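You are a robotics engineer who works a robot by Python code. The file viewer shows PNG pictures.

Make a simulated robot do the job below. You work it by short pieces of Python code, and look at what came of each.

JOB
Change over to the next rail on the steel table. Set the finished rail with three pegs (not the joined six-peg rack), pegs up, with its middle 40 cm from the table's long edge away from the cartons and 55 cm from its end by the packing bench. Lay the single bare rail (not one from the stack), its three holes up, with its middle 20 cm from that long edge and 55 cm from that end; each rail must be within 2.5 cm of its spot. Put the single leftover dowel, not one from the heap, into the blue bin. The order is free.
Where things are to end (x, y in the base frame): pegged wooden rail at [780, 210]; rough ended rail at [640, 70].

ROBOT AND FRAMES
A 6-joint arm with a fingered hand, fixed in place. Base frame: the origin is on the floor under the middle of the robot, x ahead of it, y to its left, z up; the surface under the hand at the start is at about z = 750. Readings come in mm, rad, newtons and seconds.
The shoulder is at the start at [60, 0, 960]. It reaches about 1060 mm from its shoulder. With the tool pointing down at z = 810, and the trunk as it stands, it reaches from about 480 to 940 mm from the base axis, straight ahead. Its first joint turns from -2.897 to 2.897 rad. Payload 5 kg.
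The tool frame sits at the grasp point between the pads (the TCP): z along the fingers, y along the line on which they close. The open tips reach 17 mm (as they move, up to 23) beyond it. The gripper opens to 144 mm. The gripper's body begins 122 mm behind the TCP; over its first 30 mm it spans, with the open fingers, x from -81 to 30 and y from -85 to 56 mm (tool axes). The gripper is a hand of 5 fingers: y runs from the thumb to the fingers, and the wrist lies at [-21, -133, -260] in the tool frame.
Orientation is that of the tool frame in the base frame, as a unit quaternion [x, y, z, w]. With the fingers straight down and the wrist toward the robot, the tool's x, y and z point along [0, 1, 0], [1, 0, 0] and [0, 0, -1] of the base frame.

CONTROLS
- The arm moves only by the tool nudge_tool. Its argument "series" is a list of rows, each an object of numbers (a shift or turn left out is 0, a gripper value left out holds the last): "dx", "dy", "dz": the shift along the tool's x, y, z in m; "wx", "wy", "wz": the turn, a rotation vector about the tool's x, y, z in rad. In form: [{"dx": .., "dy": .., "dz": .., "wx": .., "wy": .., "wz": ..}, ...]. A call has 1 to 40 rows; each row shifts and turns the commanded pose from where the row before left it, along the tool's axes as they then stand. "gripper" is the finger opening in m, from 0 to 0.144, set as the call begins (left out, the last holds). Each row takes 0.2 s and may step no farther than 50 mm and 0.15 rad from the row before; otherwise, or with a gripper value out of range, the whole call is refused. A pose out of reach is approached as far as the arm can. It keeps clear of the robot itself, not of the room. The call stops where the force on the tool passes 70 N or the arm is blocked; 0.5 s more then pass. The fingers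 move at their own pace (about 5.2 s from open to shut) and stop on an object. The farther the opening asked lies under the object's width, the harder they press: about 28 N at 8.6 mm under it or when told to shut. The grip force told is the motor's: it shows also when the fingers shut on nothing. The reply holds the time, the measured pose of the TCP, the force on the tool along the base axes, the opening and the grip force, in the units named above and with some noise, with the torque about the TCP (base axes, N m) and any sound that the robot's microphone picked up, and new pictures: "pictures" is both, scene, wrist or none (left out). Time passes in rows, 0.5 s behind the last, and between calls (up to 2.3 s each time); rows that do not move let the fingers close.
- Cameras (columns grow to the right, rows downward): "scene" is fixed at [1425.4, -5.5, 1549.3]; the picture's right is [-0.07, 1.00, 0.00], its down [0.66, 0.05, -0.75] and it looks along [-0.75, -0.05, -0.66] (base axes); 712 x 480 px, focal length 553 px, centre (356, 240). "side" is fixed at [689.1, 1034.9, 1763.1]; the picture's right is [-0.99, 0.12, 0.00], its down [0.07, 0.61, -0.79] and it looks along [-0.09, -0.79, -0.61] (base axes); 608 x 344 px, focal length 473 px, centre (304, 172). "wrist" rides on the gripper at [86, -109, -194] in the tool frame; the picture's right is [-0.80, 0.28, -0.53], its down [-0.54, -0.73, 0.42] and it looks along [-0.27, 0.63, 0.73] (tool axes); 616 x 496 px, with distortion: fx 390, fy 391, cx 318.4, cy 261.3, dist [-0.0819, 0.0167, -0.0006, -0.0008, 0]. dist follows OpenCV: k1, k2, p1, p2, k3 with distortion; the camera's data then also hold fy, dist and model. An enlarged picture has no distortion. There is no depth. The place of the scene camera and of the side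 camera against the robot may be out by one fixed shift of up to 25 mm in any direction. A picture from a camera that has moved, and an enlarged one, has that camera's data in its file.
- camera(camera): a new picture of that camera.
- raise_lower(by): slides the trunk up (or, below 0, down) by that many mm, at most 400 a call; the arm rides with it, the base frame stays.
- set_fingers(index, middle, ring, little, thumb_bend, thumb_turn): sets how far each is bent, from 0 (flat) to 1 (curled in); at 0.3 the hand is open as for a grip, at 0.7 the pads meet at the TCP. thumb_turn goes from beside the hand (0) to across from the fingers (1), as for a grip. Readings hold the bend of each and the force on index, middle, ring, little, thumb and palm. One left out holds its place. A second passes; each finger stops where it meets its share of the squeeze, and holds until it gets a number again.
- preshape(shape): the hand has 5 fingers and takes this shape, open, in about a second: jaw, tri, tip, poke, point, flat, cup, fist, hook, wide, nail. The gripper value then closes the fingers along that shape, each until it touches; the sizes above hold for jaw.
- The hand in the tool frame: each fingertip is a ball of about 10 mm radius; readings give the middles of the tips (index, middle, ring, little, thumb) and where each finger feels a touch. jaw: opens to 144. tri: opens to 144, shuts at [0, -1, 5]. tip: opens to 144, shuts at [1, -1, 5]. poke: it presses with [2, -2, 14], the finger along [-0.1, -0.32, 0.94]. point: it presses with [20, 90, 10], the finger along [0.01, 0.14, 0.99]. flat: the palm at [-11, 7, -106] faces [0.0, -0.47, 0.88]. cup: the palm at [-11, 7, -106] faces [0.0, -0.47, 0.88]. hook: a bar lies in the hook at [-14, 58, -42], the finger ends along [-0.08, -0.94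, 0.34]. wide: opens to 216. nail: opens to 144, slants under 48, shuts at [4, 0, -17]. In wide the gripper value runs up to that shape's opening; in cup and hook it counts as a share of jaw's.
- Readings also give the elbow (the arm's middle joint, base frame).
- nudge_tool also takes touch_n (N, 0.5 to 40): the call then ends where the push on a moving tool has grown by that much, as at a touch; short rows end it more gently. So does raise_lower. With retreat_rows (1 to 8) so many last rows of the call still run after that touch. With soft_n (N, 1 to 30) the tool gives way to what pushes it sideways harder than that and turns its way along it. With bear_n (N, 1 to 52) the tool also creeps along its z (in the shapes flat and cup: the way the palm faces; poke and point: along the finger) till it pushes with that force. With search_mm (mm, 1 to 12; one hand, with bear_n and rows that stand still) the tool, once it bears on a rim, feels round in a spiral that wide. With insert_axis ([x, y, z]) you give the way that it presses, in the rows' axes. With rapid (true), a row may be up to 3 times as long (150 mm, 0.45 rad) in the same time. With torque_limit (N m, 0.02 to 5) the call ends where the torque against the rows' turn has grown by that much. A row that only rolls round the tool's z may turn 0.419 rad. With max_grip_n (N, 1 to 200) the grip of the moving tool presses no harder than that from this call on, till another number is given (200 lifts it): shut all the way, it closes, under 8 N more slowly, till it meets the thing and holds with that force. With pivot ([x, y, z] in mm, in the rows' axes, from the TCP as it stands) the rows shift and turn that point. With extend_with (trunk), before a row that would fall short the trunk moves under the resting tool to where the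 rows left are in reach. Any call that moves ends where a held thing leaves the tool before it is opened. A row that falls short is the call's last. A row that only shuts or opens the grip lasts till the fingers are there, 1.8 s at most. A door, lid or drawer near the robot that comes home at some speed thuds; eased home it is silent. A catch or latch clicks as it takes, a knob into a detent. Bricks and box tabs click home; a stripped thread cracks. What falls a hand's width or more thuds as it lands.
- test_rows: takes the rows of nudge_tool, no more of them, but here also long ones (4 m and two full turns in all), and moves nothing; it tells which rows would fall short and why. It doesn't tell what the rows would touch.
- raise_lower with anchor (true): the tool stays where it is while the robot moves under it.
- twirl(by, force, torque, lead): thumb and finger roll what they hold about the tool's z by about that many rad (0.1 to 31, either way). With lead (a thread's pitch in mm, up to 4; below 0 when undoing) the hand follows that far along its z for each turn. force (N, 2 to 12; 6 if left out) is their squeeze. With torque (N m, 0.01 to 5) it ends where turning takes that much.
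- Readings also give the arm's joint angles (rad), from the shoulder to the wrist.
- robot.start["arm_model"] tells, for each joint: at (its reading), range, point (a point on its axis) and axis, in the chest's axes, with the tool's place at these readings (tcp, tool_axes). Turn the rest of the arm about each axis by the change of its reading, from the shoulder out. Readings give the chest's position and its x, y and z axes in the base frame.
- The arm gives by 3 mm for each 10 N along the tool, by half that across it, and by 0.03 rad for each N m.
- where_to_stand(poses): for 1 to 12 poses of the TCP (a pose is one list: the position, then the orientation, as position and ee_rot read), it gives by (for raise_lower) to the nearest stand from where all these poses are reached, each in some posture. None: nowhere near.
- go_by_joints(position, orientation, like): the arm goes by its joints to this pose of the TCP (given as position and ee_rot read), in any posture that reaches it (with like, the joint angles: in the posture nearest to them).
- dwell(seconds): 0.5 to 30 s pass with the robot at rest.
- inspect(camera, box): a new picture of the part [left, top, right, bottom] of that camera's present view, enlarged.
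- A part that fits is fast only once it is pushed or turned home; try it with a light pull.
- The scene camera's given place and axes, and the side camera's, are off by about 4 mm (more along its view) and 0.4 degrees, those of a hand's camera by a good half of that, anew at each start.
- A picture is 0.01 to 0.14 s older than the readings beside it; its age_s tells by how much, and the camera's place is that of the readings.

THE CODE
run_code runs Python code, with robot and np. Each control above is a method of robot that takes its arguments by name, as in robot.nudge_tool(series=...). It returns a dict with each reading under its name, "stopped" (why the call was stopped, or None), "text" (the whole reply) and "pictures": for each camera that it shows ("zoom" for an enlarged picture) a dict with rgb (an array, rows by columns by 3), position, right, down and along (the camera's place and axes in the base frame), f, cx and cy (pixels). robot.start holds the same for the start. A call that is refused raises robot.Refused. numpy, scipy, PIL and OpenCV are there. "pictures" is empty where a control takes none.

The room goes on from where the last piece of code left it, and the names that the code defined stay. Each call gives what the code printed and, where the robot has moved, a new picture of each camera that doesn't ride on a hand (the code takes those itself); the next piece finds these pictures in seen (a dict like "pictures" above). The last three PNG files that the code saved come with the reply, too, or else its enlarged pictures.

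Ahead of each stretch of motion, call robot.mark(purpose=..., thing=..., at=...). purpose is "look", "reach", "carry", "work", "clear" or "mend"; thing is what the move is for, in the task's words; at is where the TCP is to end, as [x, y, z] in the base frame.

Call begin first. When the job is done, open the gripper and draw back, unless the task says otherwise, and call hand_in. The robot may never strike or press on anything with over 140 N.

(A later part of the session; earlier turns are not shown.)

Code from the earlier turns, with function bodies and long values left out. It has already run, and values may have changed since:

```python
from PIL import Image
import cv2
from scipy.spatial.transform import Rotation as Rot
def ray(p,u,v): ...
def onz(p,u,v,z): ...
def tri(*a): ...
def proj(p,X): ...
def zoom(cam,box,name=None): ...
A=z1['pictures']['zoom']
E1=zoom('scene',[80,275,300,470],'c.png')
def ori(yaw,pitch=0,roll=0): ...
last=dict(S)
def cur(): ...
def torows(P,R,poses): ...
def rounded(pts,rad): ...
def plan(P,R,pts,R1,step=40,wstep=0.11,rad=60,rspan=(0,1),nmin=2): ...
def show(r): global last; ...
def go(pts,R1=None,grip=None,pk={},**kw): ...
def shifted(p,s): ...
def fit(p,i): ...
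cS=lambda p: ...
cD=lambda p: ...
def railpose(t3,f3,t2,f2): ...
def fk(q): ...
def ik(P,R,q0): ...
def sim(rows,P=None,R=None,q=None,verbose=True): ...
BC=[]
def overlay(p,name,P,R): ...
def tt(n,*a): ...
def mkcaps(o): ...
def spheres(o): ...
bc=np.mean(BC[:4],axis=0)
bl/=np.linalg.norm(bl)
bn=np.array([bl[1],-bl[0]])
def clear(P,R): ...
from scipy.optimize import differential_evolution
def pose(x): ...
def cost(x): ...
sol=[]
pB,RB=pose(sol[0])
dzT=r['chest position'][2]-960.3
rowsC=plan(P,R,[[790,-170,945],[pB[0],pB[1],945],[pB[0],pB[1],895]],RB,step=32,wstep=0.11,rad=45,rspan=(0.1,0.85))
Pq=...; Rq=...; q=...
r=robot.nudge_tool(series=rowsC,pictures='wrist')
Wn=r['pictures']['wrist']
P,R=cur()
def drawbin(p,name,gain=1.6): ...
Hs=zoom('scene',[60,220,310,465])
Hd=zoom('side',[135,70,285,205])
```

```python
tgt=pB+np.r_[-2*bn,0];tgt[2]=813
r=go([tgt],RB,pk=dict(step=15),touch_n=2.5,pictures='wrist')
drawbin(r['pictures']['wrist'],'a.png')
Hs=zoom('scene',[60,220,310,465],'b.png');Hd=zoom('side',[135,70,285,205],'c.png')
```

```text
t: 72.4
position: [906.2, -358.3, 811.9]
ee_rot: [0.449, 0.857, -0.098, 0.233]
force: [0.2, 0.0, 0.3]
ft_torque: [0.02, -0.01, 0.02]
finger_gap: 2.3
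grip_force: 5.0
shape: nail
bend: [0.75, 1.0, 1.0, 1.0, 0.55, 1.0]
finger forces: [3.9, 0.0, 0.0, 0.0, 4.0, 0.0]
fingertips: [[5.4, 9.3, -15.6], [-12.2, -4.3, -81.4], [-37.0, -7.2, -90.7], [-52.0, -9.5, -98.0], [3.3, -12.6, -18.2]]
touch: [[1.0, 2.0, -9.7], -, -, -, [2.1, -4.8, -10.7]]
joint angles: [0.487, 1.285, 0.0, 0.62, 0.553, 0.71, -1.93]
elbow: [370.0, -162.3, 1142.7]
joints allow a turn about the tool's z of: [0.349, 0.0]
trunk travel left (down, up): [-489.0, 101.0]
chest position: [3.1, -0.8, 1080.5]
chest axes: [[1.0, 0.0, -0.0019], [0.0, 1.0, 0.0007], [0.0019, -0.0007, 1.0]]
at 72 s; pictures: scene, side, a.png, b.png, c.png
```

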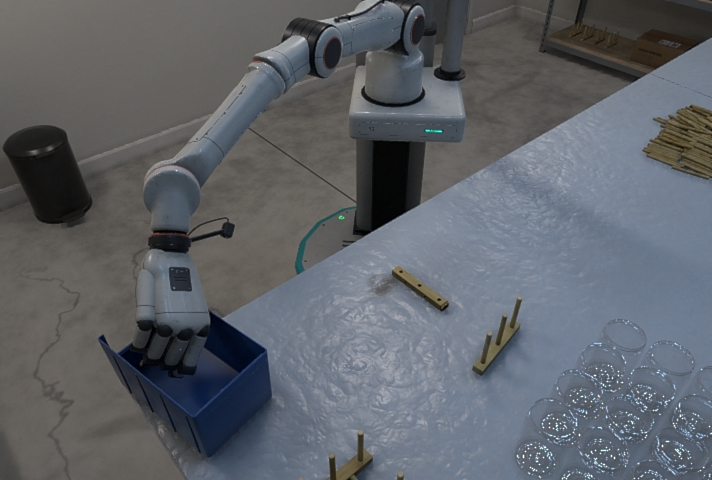

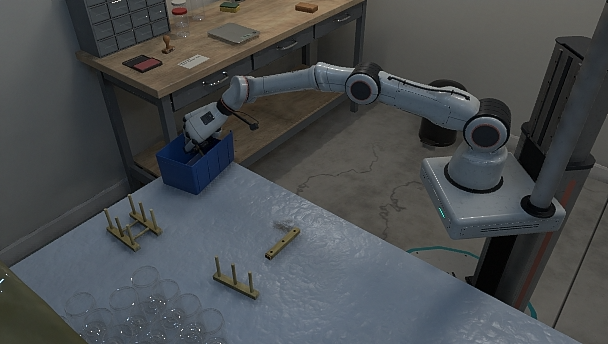

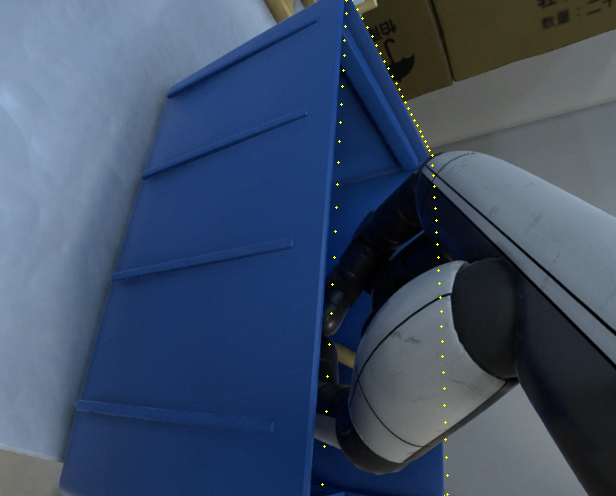

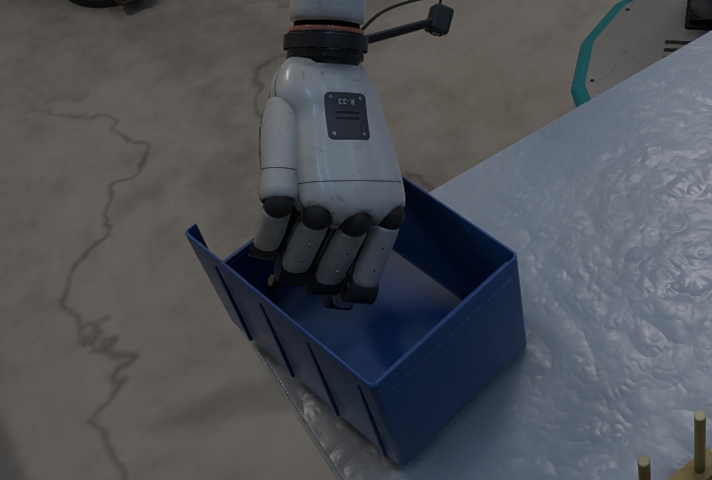

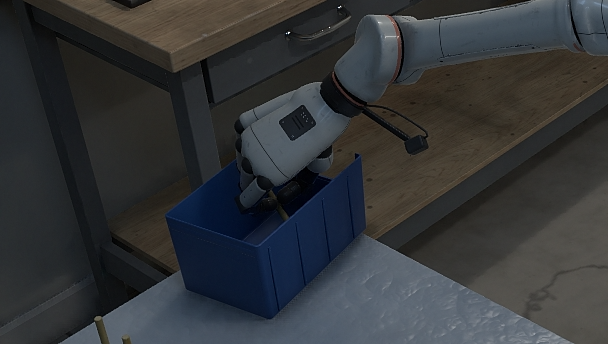

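```python
robot.mark(purpose='clear',thing='single leftover dowel',at=[770,-270,1010])
r=robot.nudge_tool(series=[{},{}],gripper=0.018,pictures='wrist');show(r)
drawbin(r['pictures']['wrist'],'a.png')
Hs=zoom('scene',[60,220,310,465],'b.png');Hd=zoom('side',[135,70,285,205],'c.png')
```

```text
t: 74.1
position: [904.8, -356.5, 812.1]
ee_rot: [0.449, 0.857, -0.098, 0.233]
force: [0.9, 0.3, 0.1]
mean force: [0.28, -0.14, 0.07]
ft_torque: [-0.01, -0.02, -0.01]
finger_gap: 17.6
grip_force: 0.2
shape: nail
bend: [0.72, 0.93, 0.95, 0.96, 0.5, 1.0]
finger forces: [0.0, 0.0, 0.1, 0.0, 0.0, 0.0]
fingertips: [[4.2, 20.2, -14.9], [-12.6, -5.7, -68.4], [-35.3, -11.8, -78.6], [-50.7, -12.7, -87.8], [2.9, -20.0, -18.0]]
joint angles: [0.485, 1.283, 0.0, 0.623, 0.555, 0.71, -1.93]
elbow: [370.0, -162.3, 1142.7]
joints allow a turn about the tool's z of: [0.349, 0.0]
trunk travel left (down, up): [-489.0, 101.0]
chest position: [3.0, -0.7, 1080.5]
chest axes: [[1.0, 0.0, -0.0019], [0.0, 1.0, 0.0007], [0.0019, -0.0007, 1.0]]
at 74 s; pictures: scene, side, a.png, b.png, c.png
```

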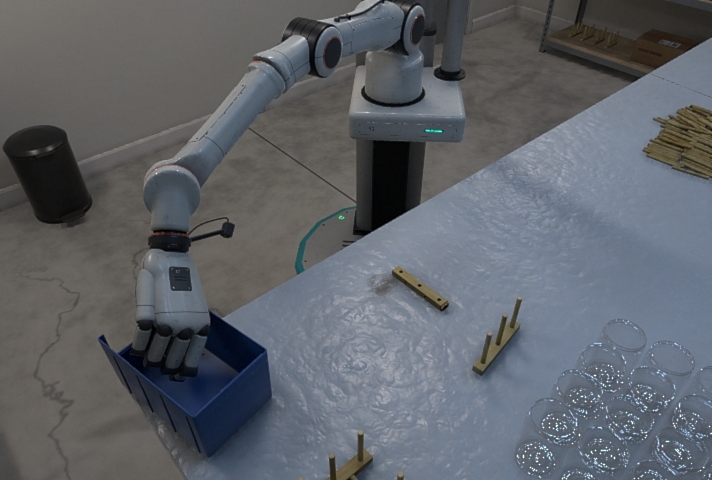

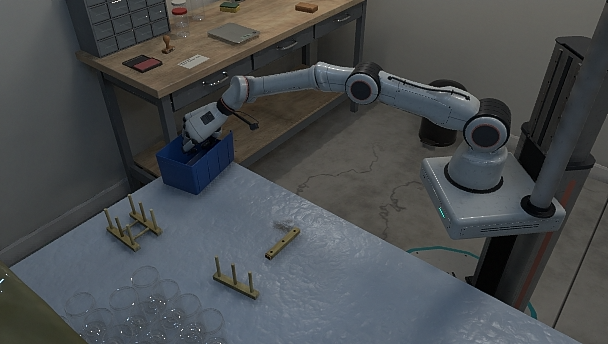

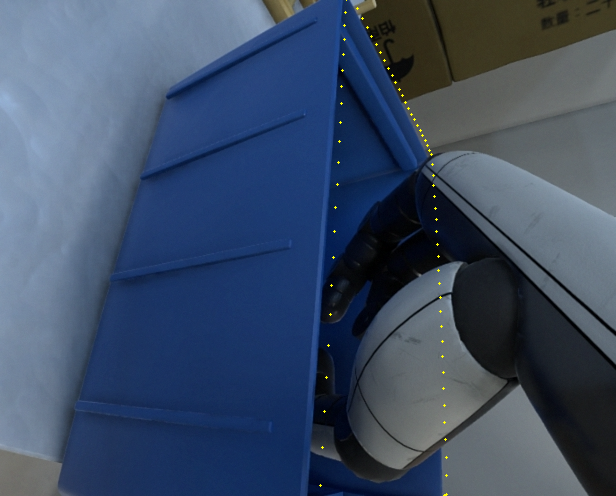

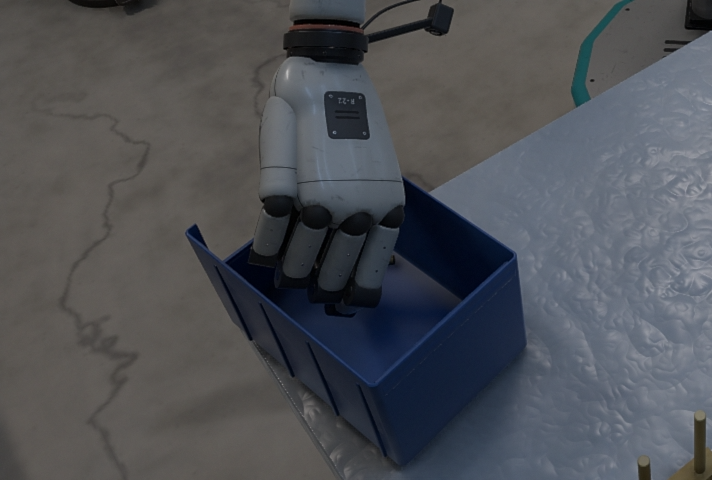

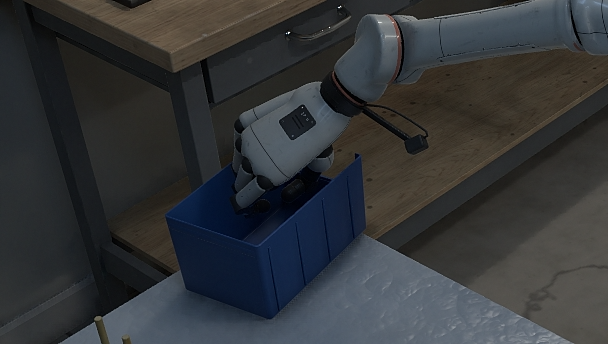

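```python
P,R=cur()
rows1=plan(P,R,[[P[0]-1,P[1]+0.5,915]],R,step=22)
Pm=np.array([P[0]-1,P[1]+0.5,915])
rows2=plan(Pm,R,[[880,-345,960],[770,-270,1010]],R,step=30,rad=40)
t=robot.test_rows(series=rows1+rows2);print(t['text'][:200])
if 'would fall short' not in t['text']:
    r=robot.nudge_tool(series=rows1);show(r)
    if r['stopped'] is None:
        r=robot.nudge_tool(series=rows2,gripper=0.144);show(r)
Hs=zoom('scene',[80,275,300,470],'a.png');H2=zoom('scene',[375,250,545,385],'b.png');H=zoom('side',[195,215,315,310],'c.png')
```

```text
every row is in reach
fingertips at the last pose, as now bent (base frame): [[780.0, -250.0, 1023.0], [751.0, -258.0, 1076.0], [755.0, -273.0, 1097.0], [758.0, -281.0, 1112.0], [747.0, -273.0, 1024.0
t: 76.1
position: [903.0, -356.5, 916.4]
ee_rot: [0.449, 0.857, -0.098, 0.233]
force: [0.1, -0.2, -0.3]
ft_torque: [0.0, -0.04, 0.0]
finger_gap: 17.6
grip_force: 0.0
shape: nail
bend: [0.72, 0.93, 0.95, 0.96, 0.5, 1.0]
finger forces: [0.1, 0.1, 0.0, 0.1, 0.1, 0.1]
fingertips: [[4.2, 20.2, -14.9], [-12.2, -5.7, -67.0], [-36.5, -10.8, -78.4], [-51.8, -12.1, -88.4], [2.9, -20.0, -18.0]]
joint angles: [0.487, 1.147, 0.0, 0.616, 0.405, 0.841, -1.824]
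elbow: [358.1, -157.6, 1190.4]
joints allow a turn about the tool's z of: [0.698, 0.0]
trunk travel left (down, up): [-489.0, 101.0]
chest position: [3.0, -0.8, 1080.5]
chest axes: [[1.0, 0.0, -0.0019], [0.0, 1.0, 0.0007], [0.0019, -0.0007, 1.0]]
t: 78.5
position: [770.7, -270.2, 1013.0]
ee_rot: [0.449, 0.857, -0.098, 0.235]
force: [0.4, -0.3, 0.1]
ft_torque: [-0.01, 0.03, -0.01]
finger_gap: 134.3
grip_force: 0.1
shape: nail
bend: [0.31, 0.93, 0.95, 0.96, 0.34, 0.98]
finger forces: [0.1, 0.0, 0.0, 0.1, 0.0, 0.1]
fingertips: [[0.6, 78.6, 5.8], [-12.5, -5.1, -66.8], [-36.5, -10.8, -78.4], [-51.8, -12.1, -88.4], [-0.3, -82.9, 2.5]]
joint angles: [0.463, 0.487, 0.0, 1.501, 0.653, 0.623, -1.986]
elbow: [240.1, -86.8, 1375.9]
joints allow a turn about the tool's z of: [0.524, -1.222]
trunk travel left (down, up): [-489.0, 101.0]
chest position: [2.5, -0.4, 1080.5]
chest axes: [[1.0, 0.0, -0.0014], [0.0, 1.0, 0.0004], [0.0014, -0.0004, 1.0]]
at 79 s; pictures: scene, side, a.png, b.png, c.png
```

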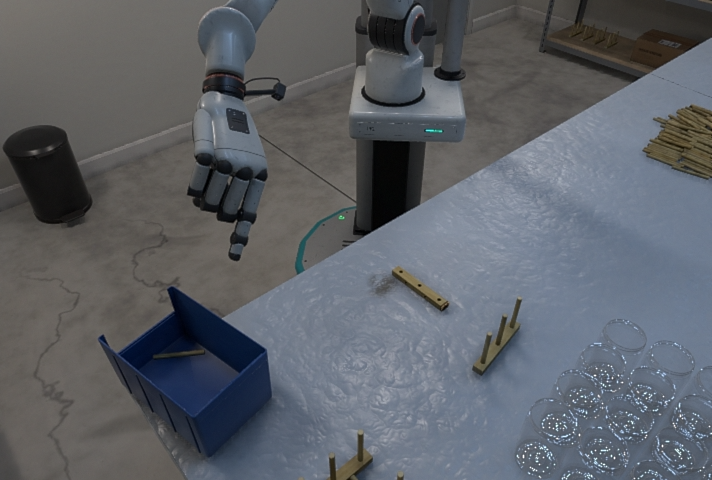

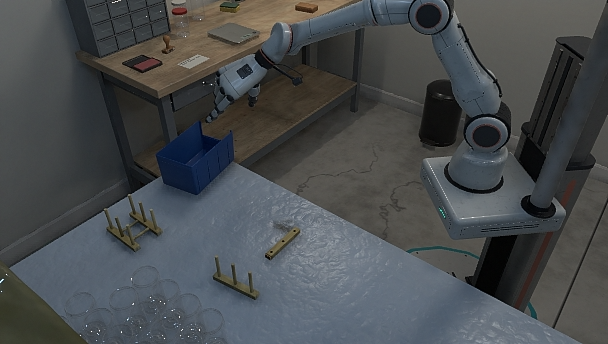

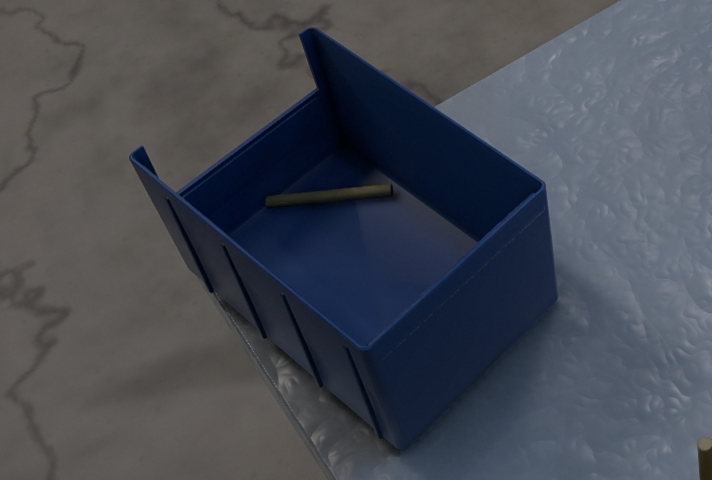

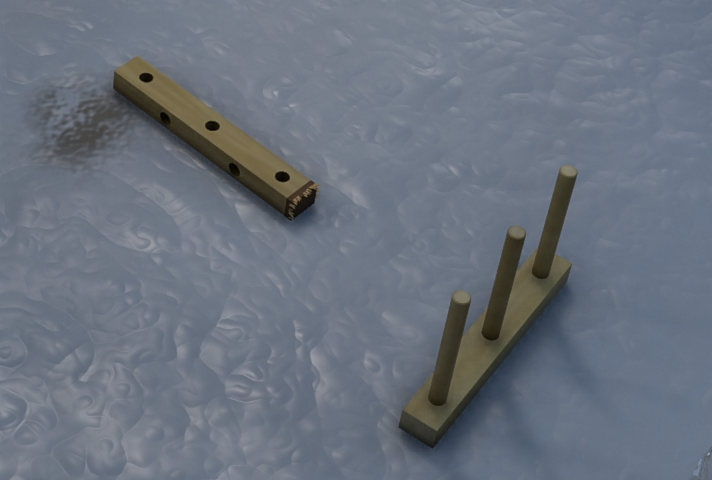

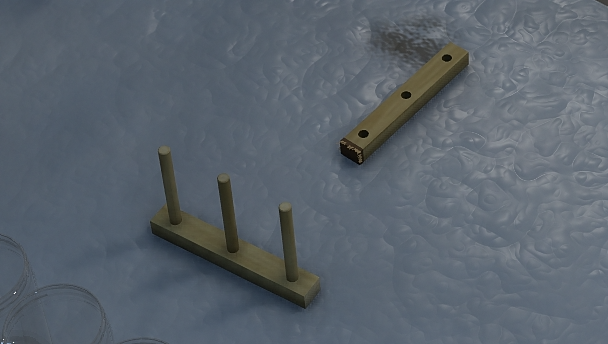

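```python
for n,a,b in [('bare',(212,126),(406,95)),('pegged',(516,232),(224,178))]:
    X,e=tri((cS(H2),*a),(cD(H),*b))
    ea,eb=onz(cS(E1),437,107,750.4),onz(cS(A),250,0,750.4);fa,fb=onz(cS(E1),215,298,750.4),onz(cS(E1),328,478,750.4)
    dist=lambda p,q:abs((q-p)[0]*(X-p)[1]-(q-p)[1]*(X-p)[0])/np.linalg.norm((q-p)[:2])
    print(n,X,e,'from long edge',round(dist(ea,eb)),'from end',round(dist(fa,fb)))
```

```text
bare [639.5  68.8 766.2] [0.1, 0.1] from long edge 198 from end 545
pegged [777.6 207.9 843.1] [0.9, 0.9] from long edge 394 from end 548
at 79 s; pictures: none, as the robot has not moved
```

Request:
hand_in()

```text
Handed in.
```

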